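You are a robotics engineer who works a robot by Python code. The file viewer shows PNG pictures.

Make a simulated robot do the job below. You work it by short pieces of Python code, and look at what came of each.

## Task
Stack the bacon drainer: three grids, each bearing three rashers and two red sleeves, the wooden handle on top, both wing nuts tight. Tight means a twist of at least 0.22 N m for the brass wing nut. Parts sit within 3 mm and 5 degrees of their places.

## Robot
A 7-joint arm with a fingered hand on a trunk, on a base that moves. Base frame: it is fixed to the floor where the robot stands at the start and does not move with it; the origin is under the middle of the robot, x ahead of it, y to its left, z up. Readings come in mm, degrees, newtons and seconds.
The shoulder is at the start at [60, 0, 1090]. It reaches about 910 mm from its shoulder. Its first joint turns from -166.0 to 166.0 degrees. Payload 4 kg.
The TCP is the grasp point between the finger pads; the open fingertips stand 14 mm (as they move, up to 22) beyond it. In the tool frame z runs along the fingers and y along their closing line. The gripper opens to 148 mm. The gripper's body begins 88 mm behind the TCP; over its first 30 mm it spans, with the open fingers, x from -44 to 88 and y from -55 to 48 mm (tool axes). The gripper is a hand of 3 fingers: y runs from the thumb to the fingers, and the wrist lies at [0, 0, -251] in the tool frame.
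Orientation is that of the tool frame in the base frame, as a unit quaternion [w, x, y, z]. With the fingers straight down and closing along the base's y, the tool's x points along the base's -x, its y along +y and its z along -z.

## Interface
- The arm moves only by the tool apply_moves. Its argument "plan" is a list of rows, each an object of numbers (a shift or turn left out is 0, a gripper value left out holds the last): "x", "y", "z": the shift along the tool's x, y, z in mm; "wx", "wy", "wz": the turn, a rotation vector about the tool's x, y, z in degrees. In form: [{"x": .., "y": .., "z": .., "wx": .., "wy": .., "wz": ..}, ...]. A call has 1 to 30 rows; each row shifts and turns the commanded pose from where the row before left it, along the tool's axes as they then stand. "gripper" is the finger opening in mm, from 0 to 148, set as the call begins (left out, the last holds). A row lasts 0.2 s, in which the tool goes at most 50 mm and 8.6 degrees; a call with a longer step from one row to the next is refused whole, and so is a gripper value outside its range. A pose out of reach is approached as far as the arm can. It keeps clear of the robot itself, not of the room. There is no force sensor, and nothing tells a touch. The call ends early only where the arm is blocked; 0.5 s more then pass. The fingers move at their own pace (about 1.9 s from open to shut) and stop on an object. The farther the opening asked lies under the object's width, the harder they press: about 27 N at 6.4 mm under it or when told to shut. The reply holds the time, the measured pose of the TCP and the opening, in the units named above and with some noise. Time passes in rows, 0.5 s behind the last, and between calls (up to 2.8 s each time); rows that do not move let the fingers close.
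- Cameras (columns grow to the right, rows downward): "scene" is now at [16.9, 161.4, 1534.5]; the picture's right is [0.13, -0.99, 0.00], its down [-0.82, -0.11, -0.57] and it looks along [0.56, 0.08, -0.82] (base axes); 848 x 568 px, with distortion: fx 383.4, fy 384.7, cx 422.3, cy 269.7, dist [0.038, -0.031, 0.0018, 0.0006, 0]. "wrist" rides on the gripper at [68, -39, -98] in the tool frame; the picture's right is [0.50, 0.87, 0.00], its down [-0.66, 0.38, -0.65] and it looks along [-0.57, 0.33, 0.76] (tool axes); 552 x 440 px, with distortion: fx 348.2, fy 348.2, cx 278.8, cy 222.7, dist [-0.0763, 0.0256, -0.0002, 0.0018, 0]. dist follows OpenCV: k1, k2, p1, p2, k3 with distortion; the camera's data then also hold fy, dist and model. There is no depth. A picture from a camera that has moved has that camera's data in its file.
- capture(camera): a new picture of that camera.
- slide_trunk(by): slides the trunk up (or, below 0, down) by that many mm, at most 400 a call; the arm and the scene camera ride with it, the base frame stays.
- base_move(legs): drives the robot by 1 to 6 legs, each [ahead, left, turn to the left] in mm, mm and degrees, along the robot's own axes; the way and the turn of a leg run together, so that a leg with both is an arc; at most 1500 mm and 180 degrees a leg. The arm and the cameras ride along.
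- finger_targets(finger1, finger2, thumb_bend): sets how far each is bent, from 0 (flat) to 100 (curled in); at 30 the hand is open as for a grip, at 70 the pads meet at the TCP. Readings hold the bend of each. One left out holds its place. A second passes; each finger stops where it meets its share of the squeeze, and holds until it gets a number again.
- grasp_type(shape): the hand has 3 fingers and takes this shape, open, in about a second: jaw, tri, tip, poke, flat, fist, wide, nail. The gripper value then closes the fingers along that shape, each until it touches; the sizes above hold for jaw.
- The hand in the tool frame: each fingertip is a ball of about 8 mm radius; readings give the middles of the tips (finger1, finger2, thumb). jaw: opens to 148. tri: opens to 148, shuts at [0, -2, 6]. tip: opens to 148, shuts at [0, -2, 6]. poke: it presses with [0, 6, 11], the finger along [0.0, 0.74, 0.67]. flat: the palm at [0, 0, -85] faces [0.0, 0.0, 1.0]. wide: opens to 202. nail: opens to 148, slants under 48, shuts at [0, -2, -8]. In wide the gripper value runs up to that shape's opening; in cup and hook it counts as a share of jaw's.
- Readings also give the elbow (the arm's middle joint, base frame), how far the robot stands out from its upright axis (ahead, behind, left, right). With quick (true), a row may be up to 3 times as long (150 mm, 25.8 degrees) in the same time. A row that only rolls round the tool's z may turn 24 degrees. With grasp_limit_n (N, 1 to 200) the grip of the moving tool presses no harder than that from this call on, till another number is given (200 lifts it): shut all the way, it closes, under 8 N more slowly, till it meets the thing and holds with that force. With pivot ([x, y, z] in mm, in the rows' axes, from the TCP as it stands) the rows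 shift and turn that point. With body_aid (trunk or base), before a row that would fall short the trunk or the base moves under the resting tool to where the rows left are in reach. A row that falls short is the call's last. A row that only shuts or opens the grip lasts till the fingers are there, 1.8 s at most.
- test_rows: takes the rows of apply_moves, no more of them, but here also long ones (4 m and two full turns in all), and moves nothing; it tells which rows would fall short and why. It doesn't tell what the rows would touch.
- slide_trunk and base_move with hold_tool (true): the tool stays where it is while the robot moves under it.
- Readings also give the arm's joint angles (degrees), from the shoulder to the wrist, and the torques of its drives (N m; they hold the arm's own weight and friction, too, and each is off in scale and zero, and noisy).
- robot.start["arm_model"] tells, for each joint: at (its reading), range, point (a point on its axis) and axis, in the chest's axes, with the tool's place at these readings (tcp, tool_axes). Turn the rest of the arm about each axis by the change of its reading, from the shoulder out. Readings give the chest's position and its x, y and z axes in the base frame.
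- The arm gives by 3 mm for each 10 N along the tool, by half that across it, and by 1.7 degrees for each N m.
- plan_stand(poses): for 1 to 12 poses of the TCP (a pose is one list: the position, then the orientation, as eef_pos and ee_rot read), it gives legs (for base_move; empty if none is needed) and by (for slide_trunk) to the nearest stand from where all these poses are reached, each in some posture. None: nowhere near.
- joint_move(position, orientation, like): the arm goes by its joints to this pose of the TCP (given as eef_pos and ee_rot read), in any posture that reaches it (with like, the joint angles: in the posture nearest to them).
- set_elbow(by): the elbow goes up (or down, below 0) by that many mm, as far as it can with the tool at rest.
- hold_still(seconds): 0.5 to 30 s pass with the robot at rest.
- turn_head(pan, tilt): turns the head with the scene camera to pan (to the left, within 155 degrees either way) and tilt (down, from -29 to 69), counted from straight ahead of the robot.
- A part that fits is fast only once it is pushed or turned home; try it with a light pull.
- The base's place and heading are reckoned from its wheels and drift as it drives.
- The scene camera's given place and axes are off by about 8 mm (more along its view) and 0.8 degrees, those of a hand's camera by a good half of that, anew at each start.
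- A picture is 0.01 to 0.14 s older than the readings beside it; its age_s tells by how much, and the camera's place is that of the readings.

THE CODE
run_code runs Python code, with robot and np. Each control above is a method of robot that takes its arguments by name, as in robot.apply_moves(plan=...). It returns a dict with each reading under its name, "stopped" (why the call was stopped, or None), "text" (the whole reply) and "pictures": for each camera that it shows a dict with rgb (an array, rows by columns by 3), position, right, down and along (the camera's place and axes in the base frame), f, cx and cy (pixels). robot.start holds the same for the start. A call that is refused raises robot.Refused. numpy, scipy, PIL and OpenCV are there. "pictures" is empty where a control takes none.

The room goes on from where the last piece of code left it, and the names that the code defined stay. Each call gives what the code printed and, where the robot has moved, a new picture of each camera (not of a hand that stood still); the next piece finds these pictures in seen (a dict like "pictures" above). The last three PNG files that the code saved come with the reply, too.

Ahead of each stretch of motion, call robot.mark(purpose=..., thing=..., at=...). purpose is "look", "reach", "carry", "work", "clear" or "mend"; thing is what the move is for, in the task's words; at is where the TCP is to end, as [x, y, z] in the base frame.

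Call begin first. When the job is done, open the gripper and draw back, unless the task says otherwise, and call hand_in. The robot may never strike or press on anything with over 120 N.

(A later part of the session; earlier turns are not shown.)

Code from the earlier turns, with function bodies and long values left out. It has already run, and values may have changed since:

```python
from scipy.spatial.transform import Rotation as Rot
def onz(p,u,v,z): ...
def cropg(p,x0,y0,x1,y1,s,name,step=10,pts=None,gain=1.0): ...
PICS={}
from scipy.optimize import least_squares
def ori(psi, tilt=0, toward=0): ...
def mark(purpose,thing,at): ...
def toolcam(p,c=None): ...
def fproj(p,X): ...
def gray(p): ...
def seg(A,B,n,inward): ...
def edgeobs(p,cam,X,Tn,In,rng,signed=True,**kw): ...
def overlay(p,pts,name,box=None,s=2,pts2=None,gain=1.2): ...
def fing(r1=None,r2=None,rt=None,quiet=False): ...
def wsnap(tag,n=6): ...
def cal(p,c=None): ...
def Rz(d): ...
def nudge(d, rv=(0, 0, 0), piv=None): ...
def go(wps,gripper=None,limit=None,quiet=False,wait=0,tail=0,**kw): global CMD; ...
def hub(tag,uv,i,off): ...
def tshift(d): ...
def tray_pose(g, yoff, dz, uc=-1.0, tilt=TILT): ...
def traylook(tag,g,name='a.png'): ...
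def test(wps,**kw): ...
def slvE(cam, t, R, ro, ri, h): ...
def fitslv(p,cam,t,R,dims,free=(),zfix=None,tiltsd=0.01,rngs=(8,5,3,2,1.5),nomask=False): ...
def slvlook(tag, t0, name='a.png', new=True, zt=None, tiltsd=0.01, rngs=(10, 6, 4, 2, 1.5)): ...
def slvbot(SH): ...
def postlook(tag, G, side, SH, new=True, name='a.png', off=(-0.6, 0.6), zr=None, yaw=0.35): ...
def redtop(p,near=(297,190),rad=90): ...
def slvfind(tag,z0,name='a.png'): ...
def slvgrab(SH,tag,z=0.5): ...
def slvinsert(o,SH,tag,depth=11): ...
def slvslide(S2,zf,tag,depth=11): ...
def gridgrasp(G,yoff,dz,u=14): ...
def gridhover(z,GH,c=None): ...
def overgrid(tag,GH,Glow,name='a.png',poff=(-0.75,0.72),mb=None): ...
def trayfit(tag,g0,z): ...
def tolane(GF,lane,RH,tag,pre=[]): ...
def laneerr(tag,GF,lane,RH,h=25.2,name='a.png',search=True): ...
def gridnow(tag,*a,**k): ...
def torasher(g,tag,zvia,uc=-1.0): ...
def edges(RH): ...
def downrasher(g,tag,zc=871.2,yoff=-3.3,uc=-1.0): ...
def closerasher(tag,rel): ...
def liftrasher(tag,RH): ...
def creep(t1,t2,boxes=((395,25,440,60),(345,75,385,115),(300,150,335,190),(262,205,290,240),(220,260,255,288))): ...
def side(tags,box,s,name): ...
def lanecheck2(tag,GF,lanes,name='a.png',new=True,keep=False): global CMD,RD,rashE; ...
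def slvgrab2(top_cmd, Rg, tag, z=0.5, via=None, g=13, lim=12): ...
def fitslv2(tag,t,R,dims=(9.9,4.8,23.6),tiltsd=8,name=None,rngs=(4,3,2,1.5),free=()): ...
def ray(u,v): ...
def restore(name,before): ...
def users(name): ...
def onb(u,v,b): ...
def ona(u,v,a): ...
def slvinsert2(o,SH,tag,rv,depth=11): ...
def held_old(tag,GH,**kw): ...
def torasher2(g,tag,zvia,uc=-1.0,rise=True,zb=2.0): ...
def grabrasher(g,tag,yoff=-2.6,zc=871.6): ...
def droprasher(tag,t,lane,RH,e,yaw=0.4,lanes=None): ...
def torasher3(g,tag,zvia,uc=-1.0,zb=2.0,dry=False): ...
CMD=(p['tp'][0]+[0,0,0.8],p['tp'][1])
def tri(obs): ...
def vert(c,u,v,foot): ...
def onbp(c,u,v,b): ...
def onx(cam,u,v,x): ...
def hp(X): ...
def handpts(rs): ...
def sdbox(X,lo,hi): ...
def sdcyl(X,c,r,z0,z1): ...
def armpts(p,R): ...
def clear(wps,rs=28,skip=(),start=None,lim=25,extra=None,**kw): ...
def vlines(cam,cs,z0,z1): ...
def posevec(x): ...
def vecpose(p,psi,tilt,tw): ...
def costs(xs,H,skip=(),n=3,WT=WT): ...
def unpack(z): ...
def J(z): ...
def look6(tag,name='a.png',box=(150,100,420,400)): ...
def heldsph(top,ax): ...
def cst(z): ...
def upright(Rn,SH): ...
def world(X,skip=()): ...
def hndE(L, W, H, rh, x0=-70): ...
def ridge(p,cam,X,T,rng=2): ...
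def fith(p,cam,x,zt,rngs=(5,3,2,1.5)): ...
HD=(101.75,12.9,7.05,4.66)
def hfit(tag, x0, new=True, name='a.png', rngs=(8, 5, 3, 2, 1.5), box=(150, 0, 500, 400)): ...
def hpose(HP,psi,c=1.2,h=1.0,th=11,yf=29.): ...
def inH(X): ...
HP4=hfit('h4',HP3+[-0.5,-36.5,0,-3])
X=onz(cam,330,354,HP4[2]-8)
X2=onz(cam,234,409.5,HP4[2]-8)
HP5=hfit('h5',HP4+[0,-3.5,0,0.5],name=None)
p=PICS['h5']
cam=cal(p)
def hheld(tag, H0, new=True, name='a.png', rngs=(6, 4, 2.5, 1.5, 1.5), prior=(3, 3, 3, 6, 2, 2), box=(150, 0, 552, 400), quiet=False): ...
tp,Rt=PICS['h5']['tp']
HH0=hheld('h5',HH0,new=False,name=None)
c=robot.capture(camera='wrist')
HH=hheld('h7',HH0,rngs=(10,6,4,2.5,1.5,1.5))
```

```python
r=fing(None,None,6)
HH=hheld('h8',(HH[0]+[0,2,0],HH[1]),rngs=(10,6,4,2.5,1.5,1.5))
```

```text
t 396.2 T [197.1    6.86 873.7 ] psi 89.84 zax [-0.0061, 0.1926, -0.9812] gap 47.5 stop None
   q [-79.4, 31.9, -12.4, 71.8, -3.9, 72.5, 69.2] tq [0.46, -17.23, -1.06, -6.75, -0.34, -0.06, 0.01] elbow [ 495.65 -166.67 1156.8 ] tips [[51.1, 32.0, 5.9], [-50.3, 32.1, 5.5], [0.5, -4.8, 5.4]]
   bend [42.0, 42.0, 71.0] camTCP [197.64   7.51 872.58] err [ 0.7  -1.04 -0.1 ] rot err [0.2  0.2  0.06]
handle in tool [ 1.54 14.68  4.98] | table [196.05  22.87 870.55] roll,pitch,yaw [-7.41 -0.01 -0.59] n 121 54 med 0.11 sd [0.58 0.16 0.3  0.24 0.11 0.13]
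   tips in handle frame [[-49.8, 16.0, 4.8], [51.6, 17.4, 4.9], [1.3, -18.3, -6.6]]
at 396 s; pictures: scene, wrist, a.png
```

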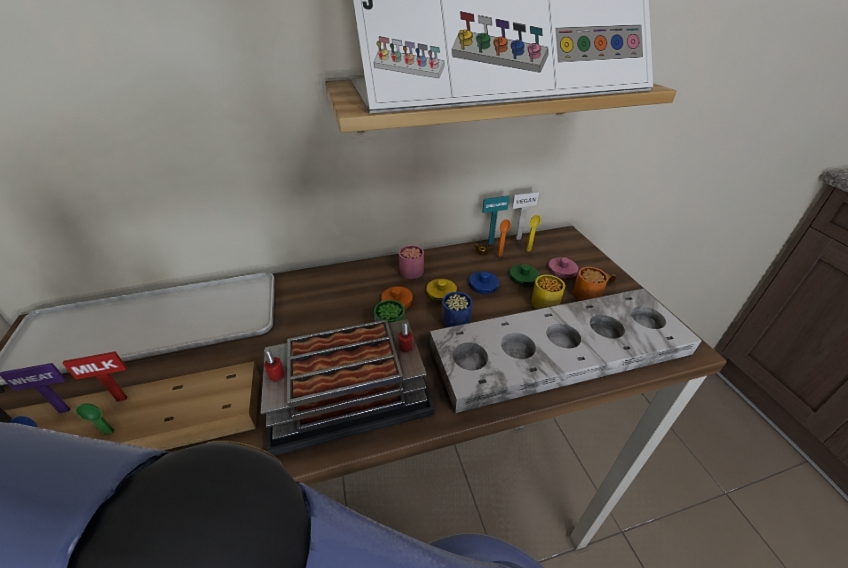

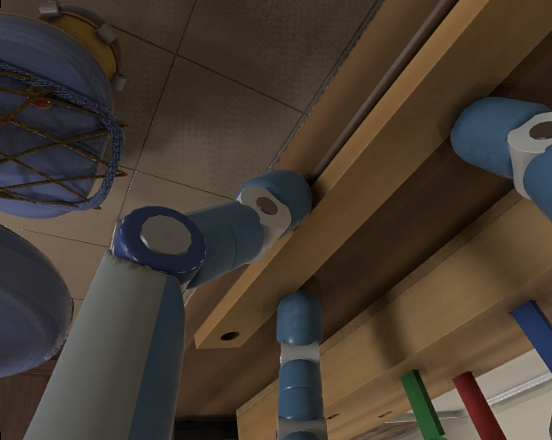

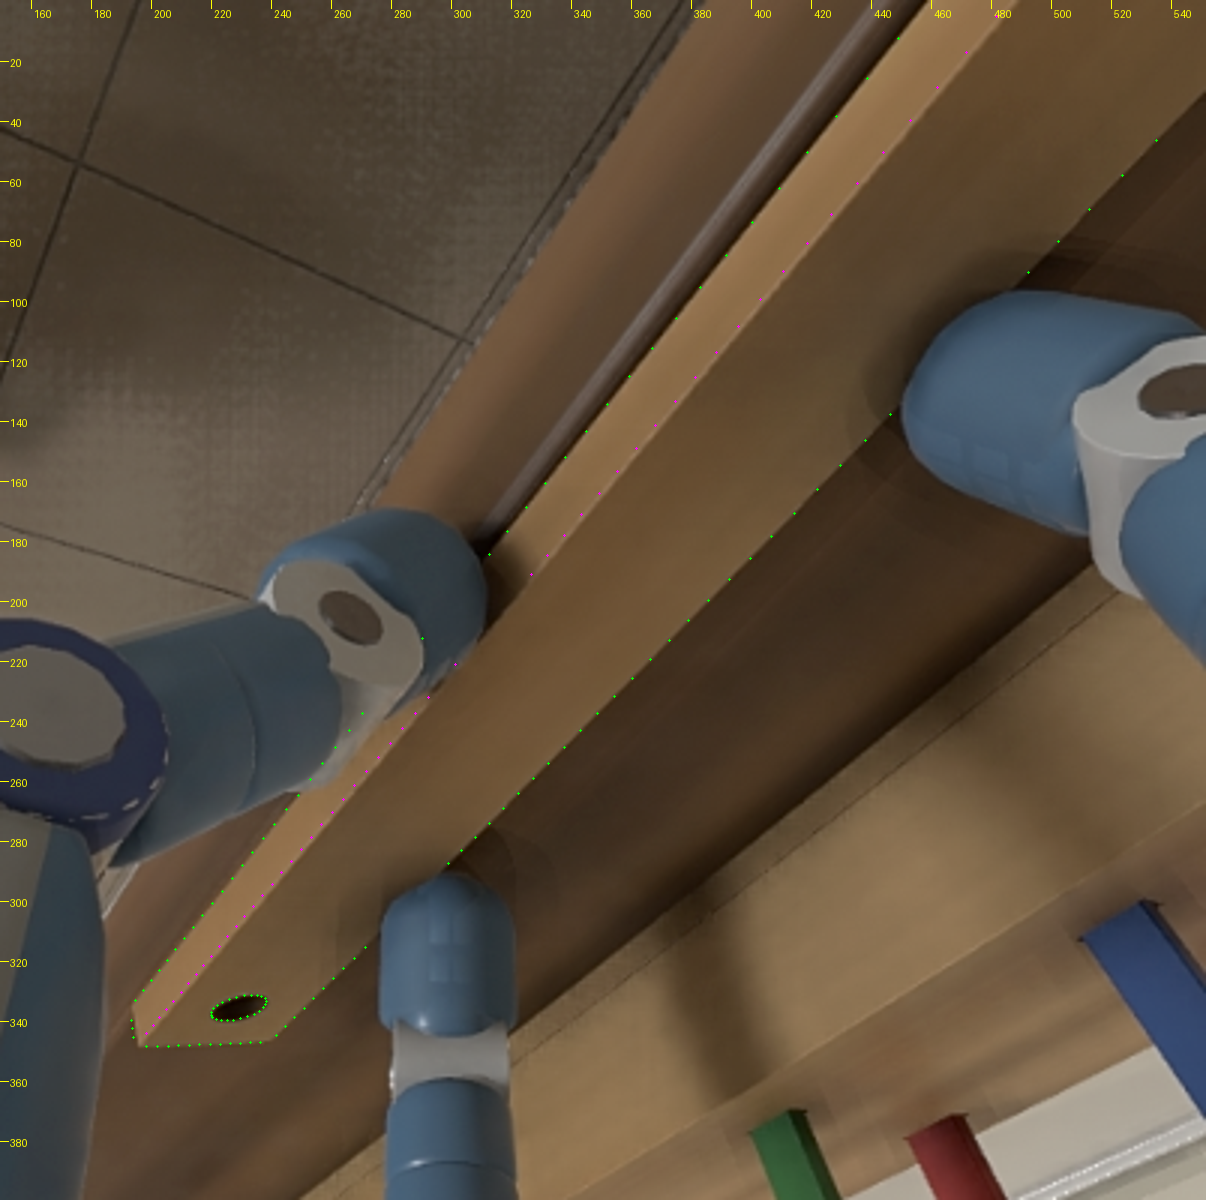

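```python
mark('carry','wooden handle',(563,105,975))
r=go([(*nudge((0,1.5,13)),5)],blend=15,tail=1)
HH2=hheld('h9',HH,rngs=(10,6,4,2.5,1.5,1.5))
```

```text
t 397.5 T [197.44   9.88 885.7 ] psi 89.84 zax [-0.0033, 0.1923, -0.9813] gap 46.1 stop None
   q [-79.2, 31.8, -12.3, 69.6, -3.9, 74.9, 68.9] tq [0.36, -17.27, -0.66, -7.51, -0.19, -0.1, -0.02] elbow [ 501.37 -167.05 1159.2 ] tips [[50.3, 28.9, 5.9], [-49.6, 29.3, 5.6], [-0.2, -6.3, 5.1]]
   rows 5 camTCP [197.91   7.32 885.77] err [ 0.97 -2.72  0.09] rot err [ 0.11  0.22 -0.02]
handle in tool [20.34 15.33  4.7 ] | table [177.54  23.25 884.19] roll,pitch,yaw [-7.09 -4.62 -8.62] n 21 10 med 0.56 sd [1.42 1.17 2.07 1.84 1.05 1.13]
   tips in handle frame [[-31.3, 8.4, 5.4], [67.0, 24.3, -1.6], [22.9, -17.0, -8.8]]
at 398 s; pictures: scene, wrist, a.png
```

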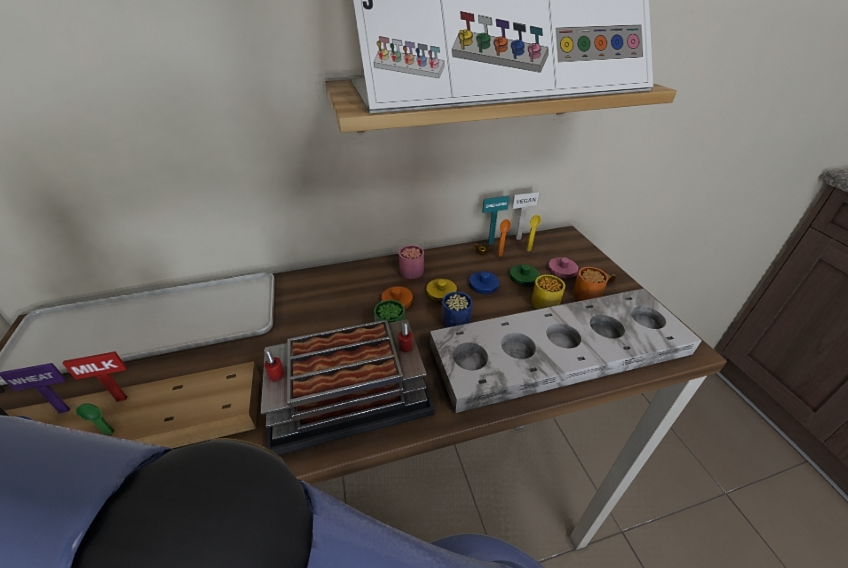

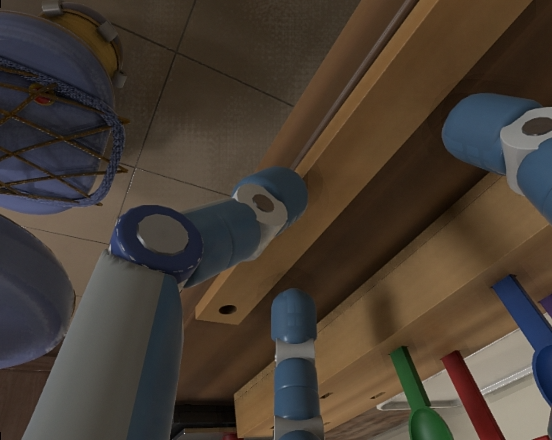

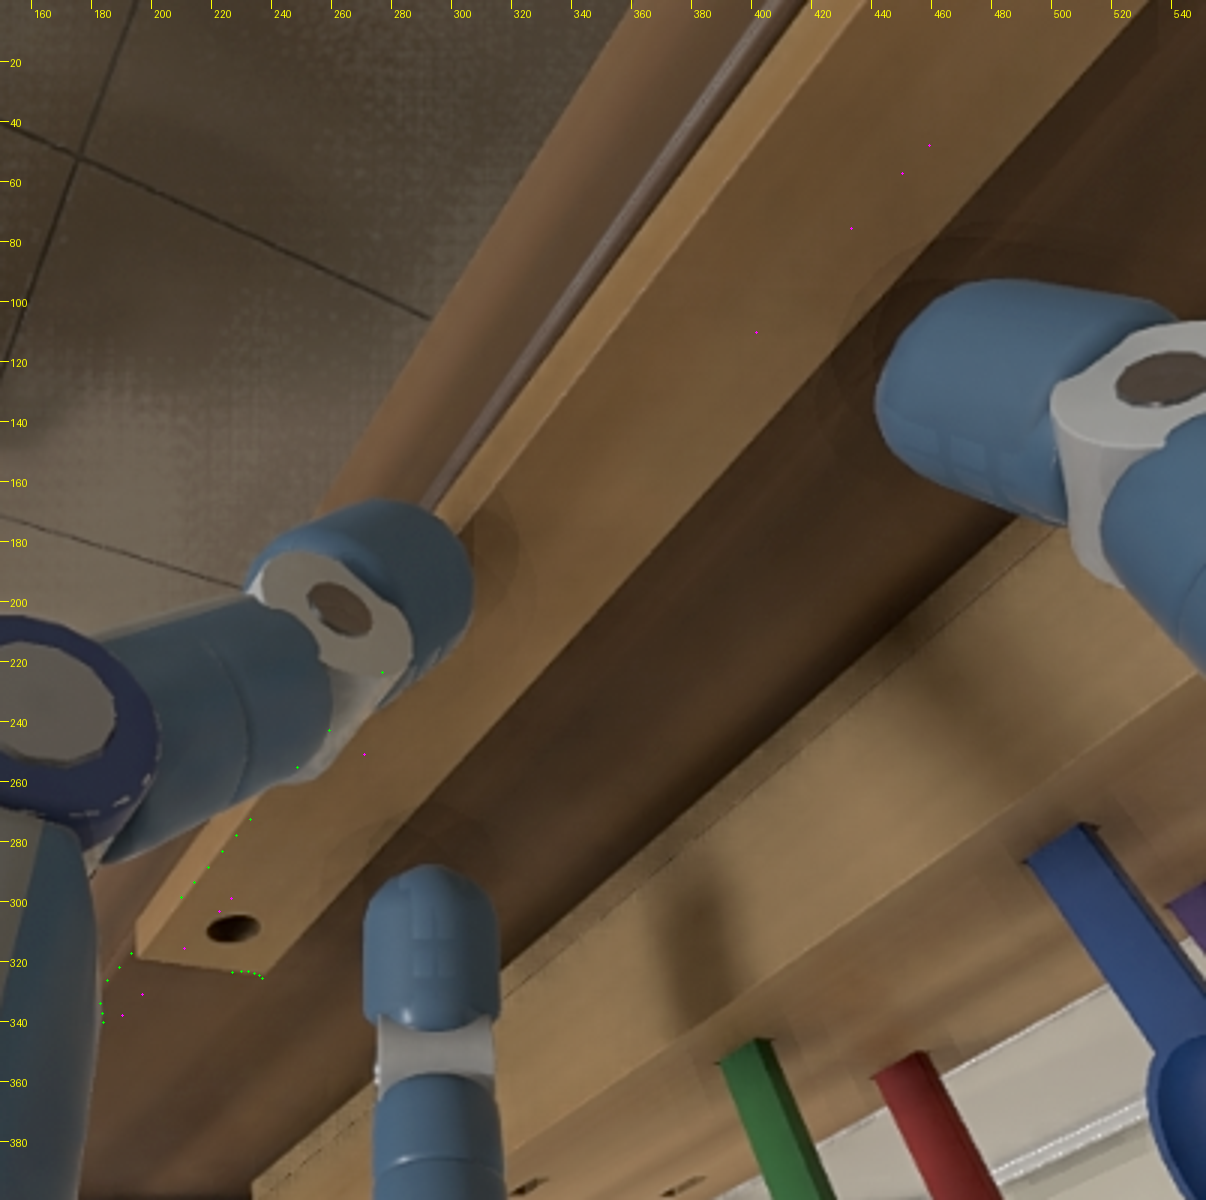

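```python
hub('s6pre',(428,160.5),0,9.3); hub('s6h',(402,172),0,9.3); hub('h1',(457,150),0,9.3); hub('s6pre',(204.5,177.5),2,9.3); hub('h1',(179,167),2,9.3)
p=PICS['h9']; cam=cal(p); h_=onz(cam,227,309,868); print(h_)
HP6=hfit('h9',(h_[0]-88,h_[1],868,-0.5),new=False,rngs=(14,10,6,3,2,1.5))
```

```text
s6pre 0 joint r 40.7 z -12.8 len 23.2 alpha 40
s6h 0 joint r 33.8 z -12.9 len 24.3 alpha 47
h1 0 joint r 47.7 z -13.6 len 24.3 alpha 36
s6pre 2 joint r 34.7 z -16.4 len 24.4 alpha 22
h1 2 joint r 41.3 z -16.7 len 23.5 alpha 18
[285.28  22.21 868.  ]
handle [197.64  23.52 867.89  -0.62] n 119 med 0.05 in tool [ 0.18 12.44 20.67] camTCP-CMD [ 0.97 -2.72  0.09]
   tips in handle frame [[-50.2, 12.7, 17.9], [49.7, 14.2, 17.8], [0.7, -21.4, 11.7]]
at 398 s; pictures: a.png
```

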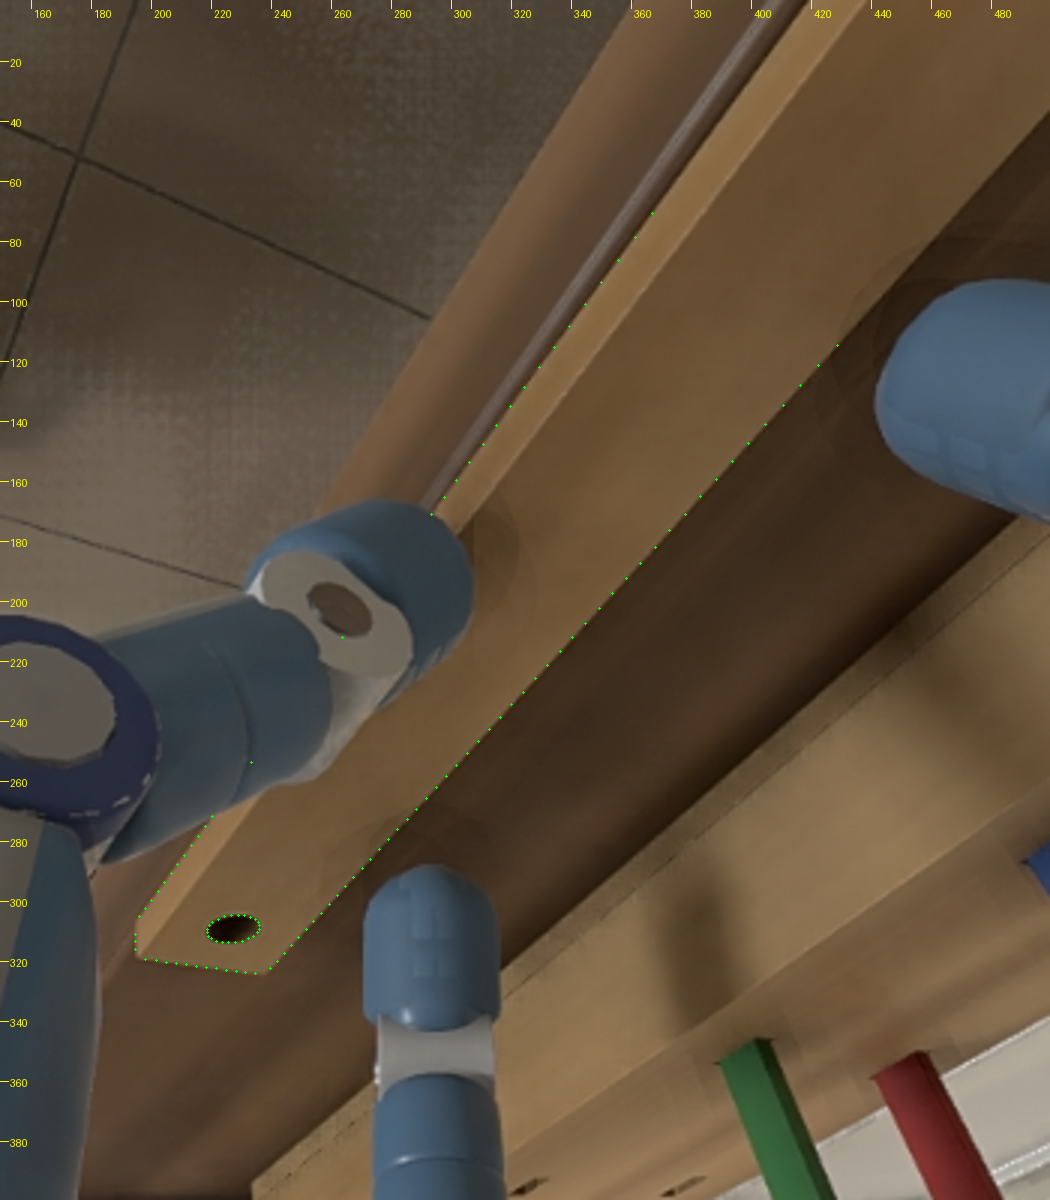

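```python
p=PICS['h9']; cam=cal(p); X2=onz(cam,234,394,HP6[2]-8); print('block corner',X2,'table edge',X2[1]-85.5)
def hpose2(HP,psi,y,z,th,yf=13.):
    Rt=ori(psi,th,psi-90); P_=HP[:3]+Rz(HP[3])@[0,y,z]; return P_-Rt@[0,yf,6],Rt
tg,tR=hpose2(HP6,90,22.5,20,6); d=tg-p['tp'][0]; print(d)
mark('mend','wooden handle',CMD[0]+d+[0,-8,-19])
r=go([(CMD[0]+[0,1,5],CMD[1],8),(CMD[0]+d+[0,-1,0],tR,10)],gripper=36,limit=9,blend=15,tail=1,quiet=True)
r=fing(None,None,34)
HP7=hfit('h10',HP6)
```

```text
block corner [429.41  94.64 859.89] table edge 9.14053264075234
[-0.03 25.14  6.73]
t 399.9 T [199.25  33.48 891.5 ] psi 89.82 zax [-0.0013, 0.1042, -0.9946] gap 38.8 stop None
   q [-73.0, 35.0, -10.8, 62.4, 0.9, 80.2, 63.3] tq [0.45, -18.61, -0.54, -7.33, -0.06, -0.08, -0.03] elbow [ 491.7  -142.16 1145.  ] tips [[22.0, 12.9, 6.0], [-21.8, 13.5, 5.8], [-0.3, -36.2, 5.9]]
   bend [61.0, 60.0, 54.0] camTCP [200.13  32.94 891.27] err [ 3.21 -1.25 -1.14] rot err [0.16 0.1  0.16]
handle [199.04  24.9  867.    -0.5 ] n 136 med 0.05 in tool [  1.07 -10.59  23.27] camTCP-CMD [ 3.21 -1.25 -1.14]
   tips in handle frame [[-21.1, 21.3, 19.7], [22.7, 22.3, 19.9], [1.7, -27.3, 14.5]]
at 400 s; pictures: scene, wrist, a.png
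```

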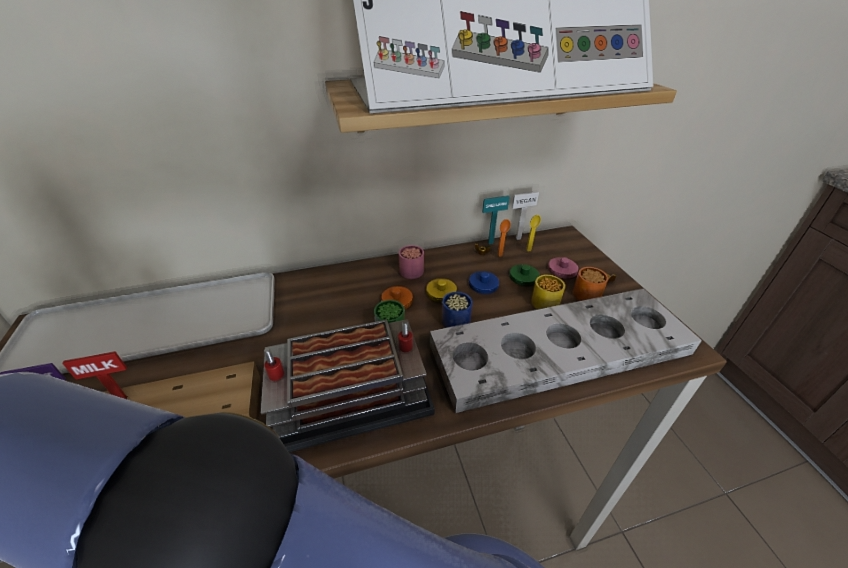

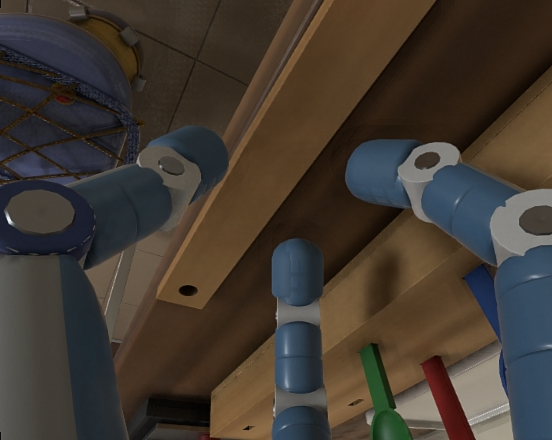

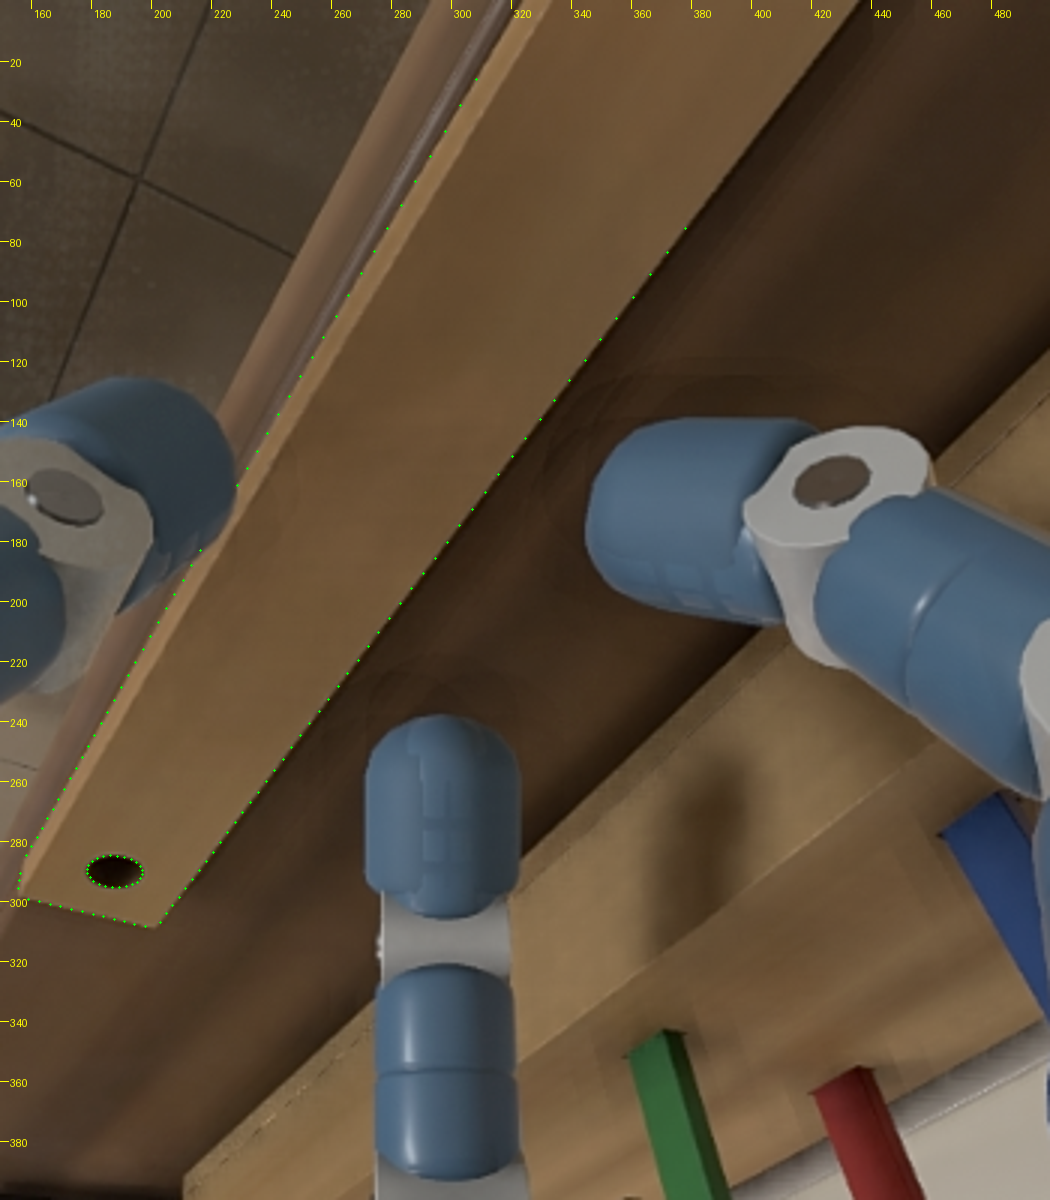

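```python
c0=CMD[0]; Rc_=CMD[1]
r=go([(c0+[-0.5,1.2,-11],Rc_,7),(c0+[-0.8,1.0,-17.3],Rc_,4),(c0+[-0.8,-8.2,-18.3],Rc_,4)],blend=10,tail=1)
HP8=hfit('h11',HP7+[0,-7,0,0],box=(100,0,450,400))
p=PICS['h11']; cropg(p,190,370,260,440,8,'b.png',step=10,gain=1.5)
```

```text
t 401.6 T [196.05  25.14 873.9 ] psi 89.82 zax [-0.001, 0.107, -0.9943] gap 38.8 stop None
   q [-74.0, 34.9, -10.6, 65.8, 0.6, 77.0, 64.4] tq [0.41, -18.82, -0.39, -7.24, -0.05, -0.05, 0.0] elbow [ 488.87 -141.15 1146.5 ] tips [[22.0, 12.9, 6.0], [-21.8, 13.5, 5.8], [-0.3, -36.2, 5.9]]
   rows 8 camTCP [197.42  25.21 873.59] err [ 1.31 -0.78 -0.52] rot err [0.17 0.09 0.16]
handle [198.13  19.04 867.14  -0.06] n 124 med 0.05 in tool [-0.7  -6.83  5.75] camTCP-CMD [ 1.31 -0.78 -0.52]
   tips in handle frame [[-22.8, 19.6, 1.9], [21.0, 20.3, 2.1], [-0.3, -29.2, -3.3]]
at 402 s; pictures: scene, wrist, a.png, b.png
```

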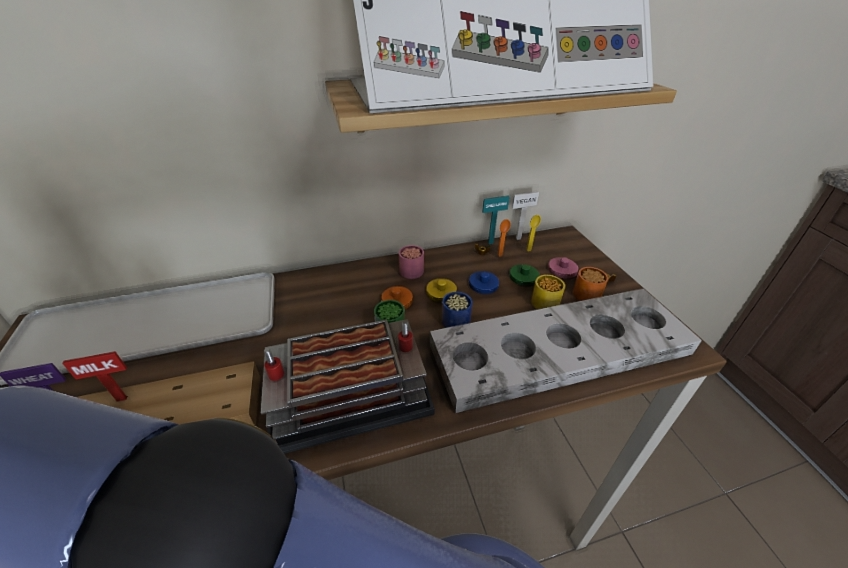

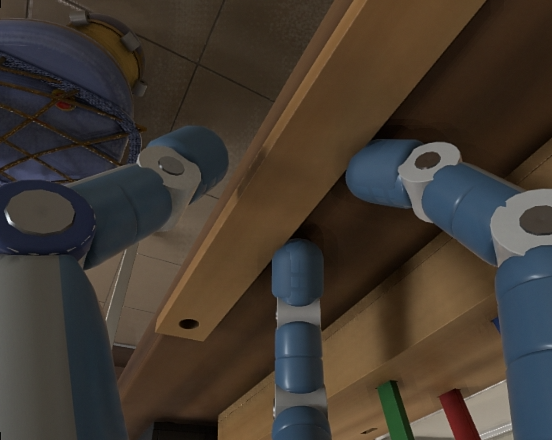

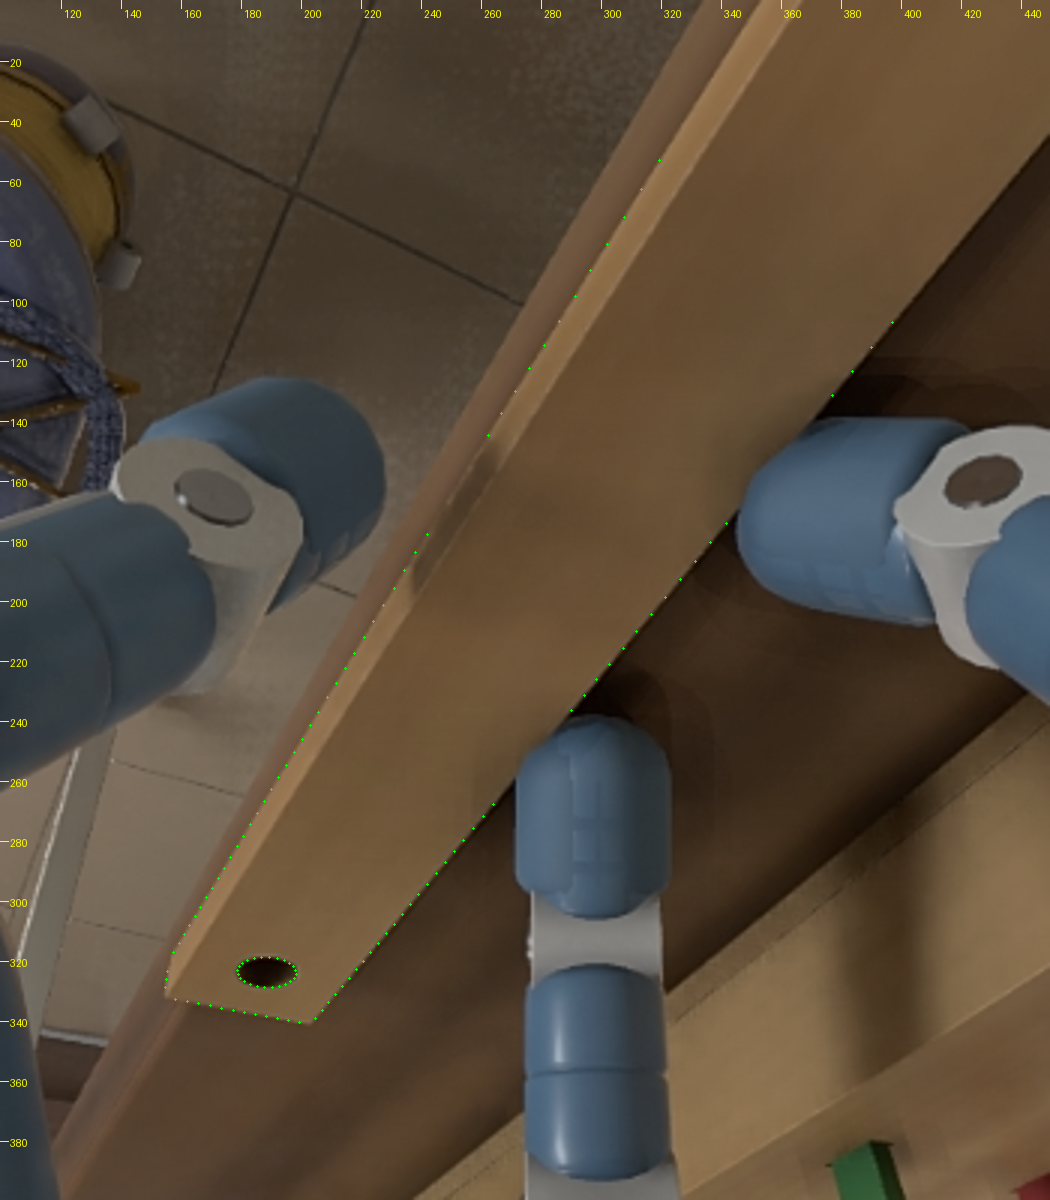

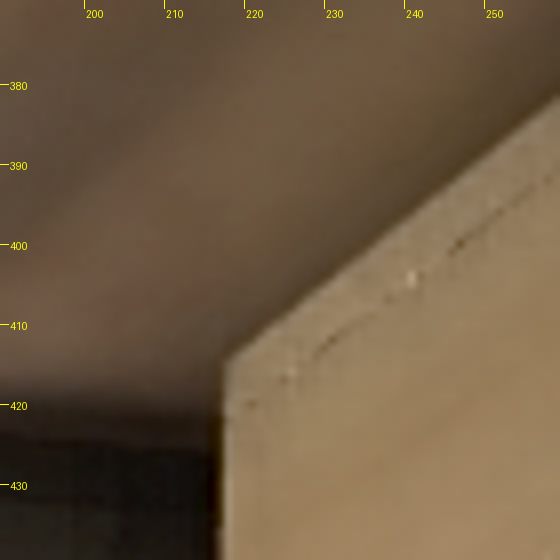

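```python
p=PICS['h11']; cam=cal(p); X2=onz(cam,217.5,414.5,HP8[2]-8); print('edge',X2[1]-85.5)
r=go([(*nudge((0,-1.5,-2.4)),2)],blend=8,tail=1)
HP9=hfit('h12',HP8+[0,-1.5,0,0],box=(100,0,450,400))
```

```text
edge 9.714007100106599
t 402.3 T [195.43  24.07 874.3 ] psi 89.82 zax [-0.0022, 0.1086, -0.9941] gap 39.0 stop None
   q [-74.1, 34.7, -10.6, 66.3, 0.6, 76.6, 64.5] tq [0.27, -14.86, 0.12, -5.6, 0.2, 0.06, -0.04] elbow [ 491.21 -143.16 1147.  ] tips [[22.0, 12.9, 6.0], [-21.8, 13.5, 5.8], [-0.3, -36.2, 5.9]]
   rows 3 camTCP [198.56  24.26 873.01] err [ 2.44 -0.23  1.3 ] rot err [0.15 0.06 0.16]
handle [199.46  18.09 867.07   0.21] n 123 med 0.04 in tool [-0.89 -6.77  5.25] camTCP-CMD [ 2.44 -0.23  1.3 ]
   tips in handle frame [[-22.9, 19.7, 1.4], [20.9, 20.2, 1.6], [-0.6, -29.2, -3.8]]
at 402 s; pictures: scene, wrist, a.png
```

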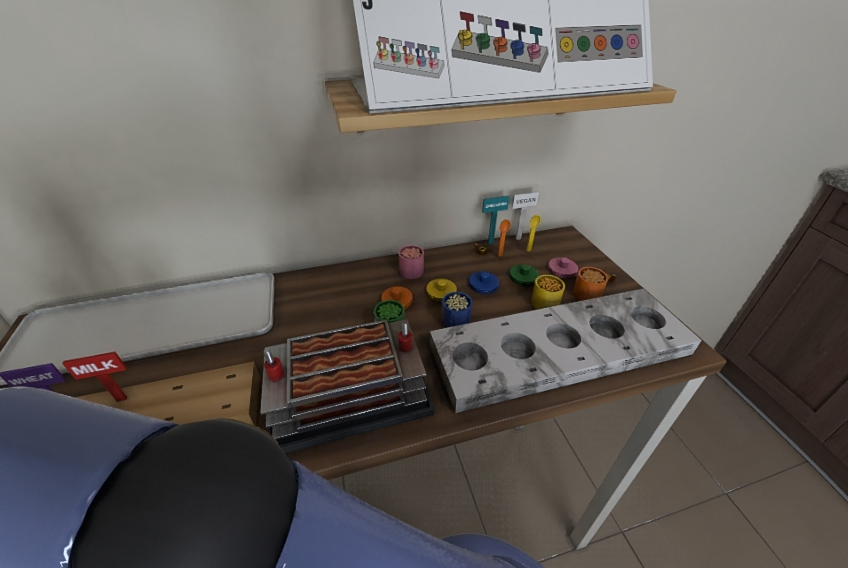

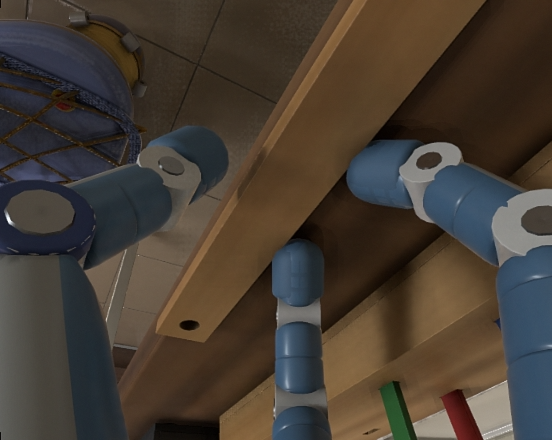

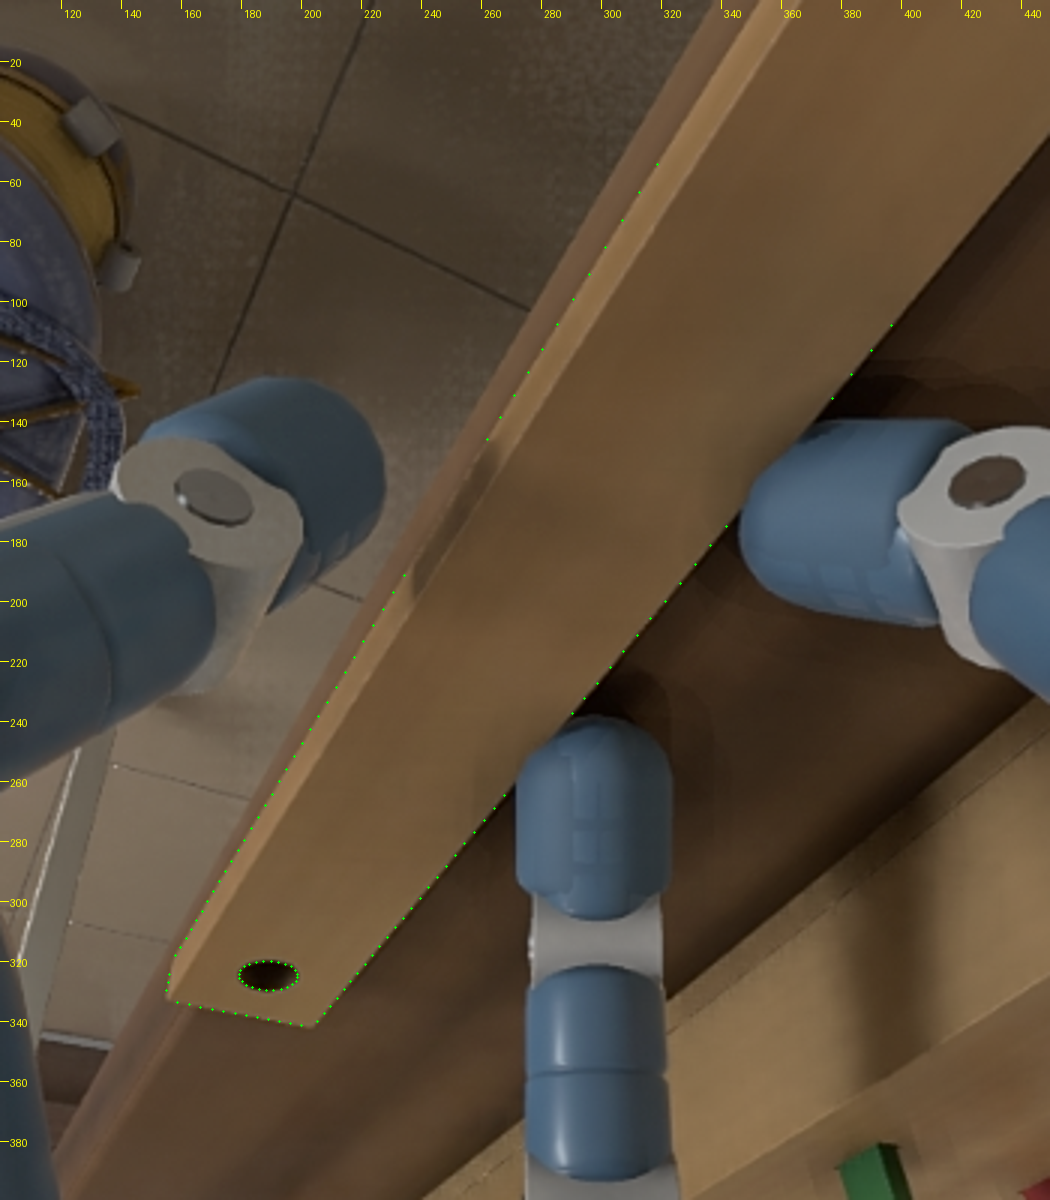

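```python
tp,Rt=PICS['h12']['tp']; HH0=(Rt.T@(HP9[:3]-tp),Rt.T@Rz(HP9[3]))
r=fing(None,None,20)
HH=hheld('h13',(HH0[0]+[0,2.5,0],HH0[1]),rngs=(10,6,4,2.5,1.5,1.5),box=(120,0,500,400))
```

```text
t 403.6 T [197.33  24.88 874.3 ] psi 89.73 zax [-0.0058, 0.1035, -0.9946] gap 29.5 stop None
   q [-74.1, 34.7, -10.6, 66.3, 0.6, 76.7, 64.5] tq [1.06, -15.66, -0.78, -5.49, -0.24, -0.1, -0.03] elbow [ 489.53 -143.94 1145.4 ] tips [[21.9, 13.7, 6.2], [-22.3, 13.7, 5.9], [0.1, -25.3, 7.2]]
   bend [60.0, 60.0, 62.0] camTCP [198.03  22.68 873.2 ] err [ 1.91 -1.8   1.49] rot err [0.09 0.19 0.16]
handle in tool [-1.56 -4.6   5.89] | table [199.58  18.73 866.85] roll,pitch,yaw [1.58 0.06 0.08] n 117 50 med 0.12 sd [0.47 0.06 0.2  0.41 0.12 0.06]
   tips in handle frame [[-23.5, 18.2, 1.2], [20.7, 18.3, 1.4], [-1.6, -20.5, -2.9]]
at 404 s; pictures: scene, wrist, a.png
```

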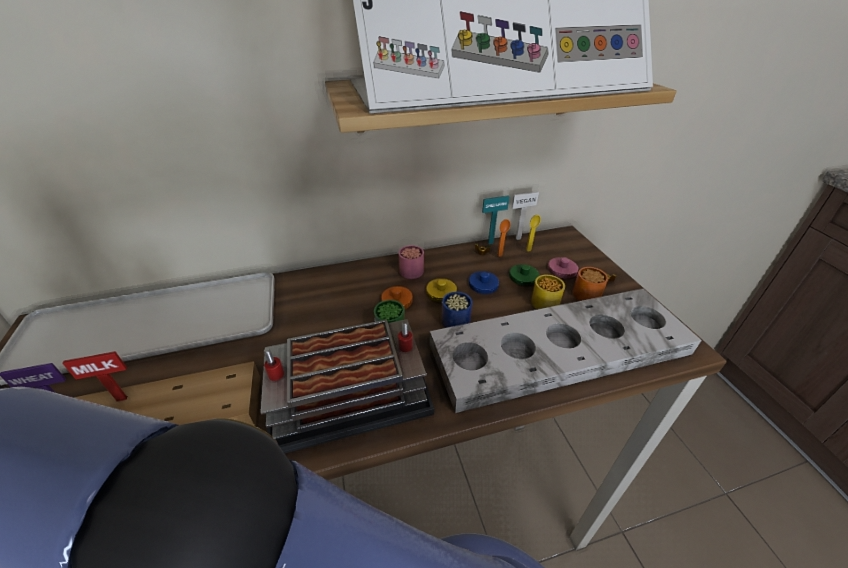

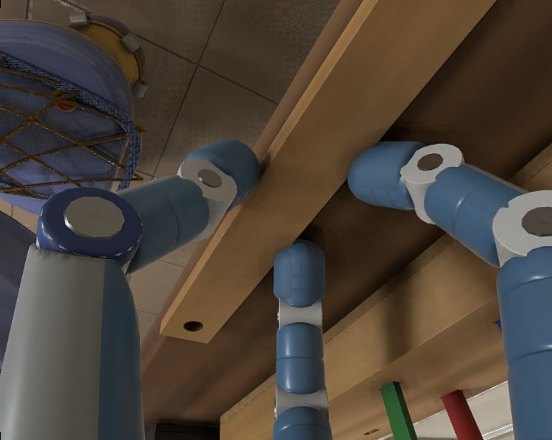

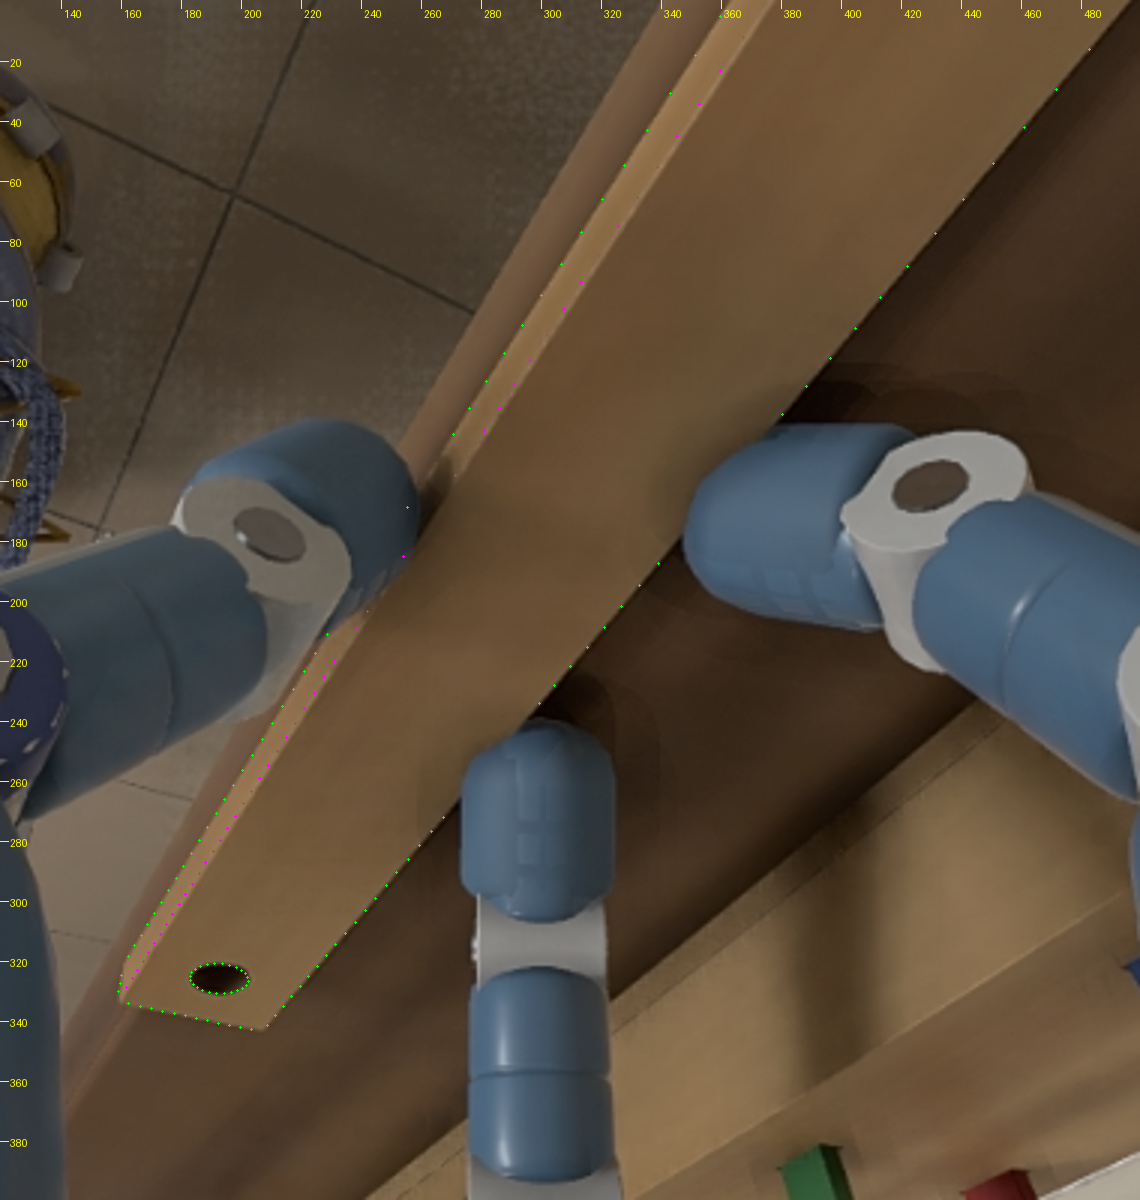

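```python
mark('carry','wooden handle',(563,118,977))
r=go([(*nudge((0,0.5,9)),4),(*nudge((2,6,18)),7)],blend=15,tail=1)
HH2=hheld('h14',(HH[0]+[0,2,0],HH[1]),rngs=(10,6,4,2.5,1.5,1.5),box=(120,0,500,400))
```

```text
t 405.0 T [198.16  28.18 890.2 ] psi 89.73 zax [-0.003, 0.1031, -0.9947] gap 29.4 stop None
   q [-73.4, 34.5, -10.6, 63.5, 0.6, 79.6, 63.8] tq [0.32, -18.78, -0.5, -7.59, -0.12, -0.06, -0.02] elbow [ 493.05 -139.95 1145.3 ] tips [[22.6, 17.2, 7.3], [-22.5, 16.6, 5.9], [0.1, -22.0, 6.1]]
   rows 6 camTCP [199.21  28.17 890.11] err [ 1.1  -2.31  0.4 ] rot err [0.02 0.14 0.15]
handle in tool [-0.62 -1.39  6.02] | table [199.82  27.42 883.97] roll,pitch,yaw [-3.56 -0.51 -0.85] n 120 51 med 0.15 sd [0.55 0.08 0.26 0.38 0.13 0.09]
   tips in handle frame [[-23.5, 18.1, 2.1], [21.6, 18.1, 2.9], [-0.4, -20.3, -3.5]]
at 405 s; pictures: scene, wrist, a.png
```

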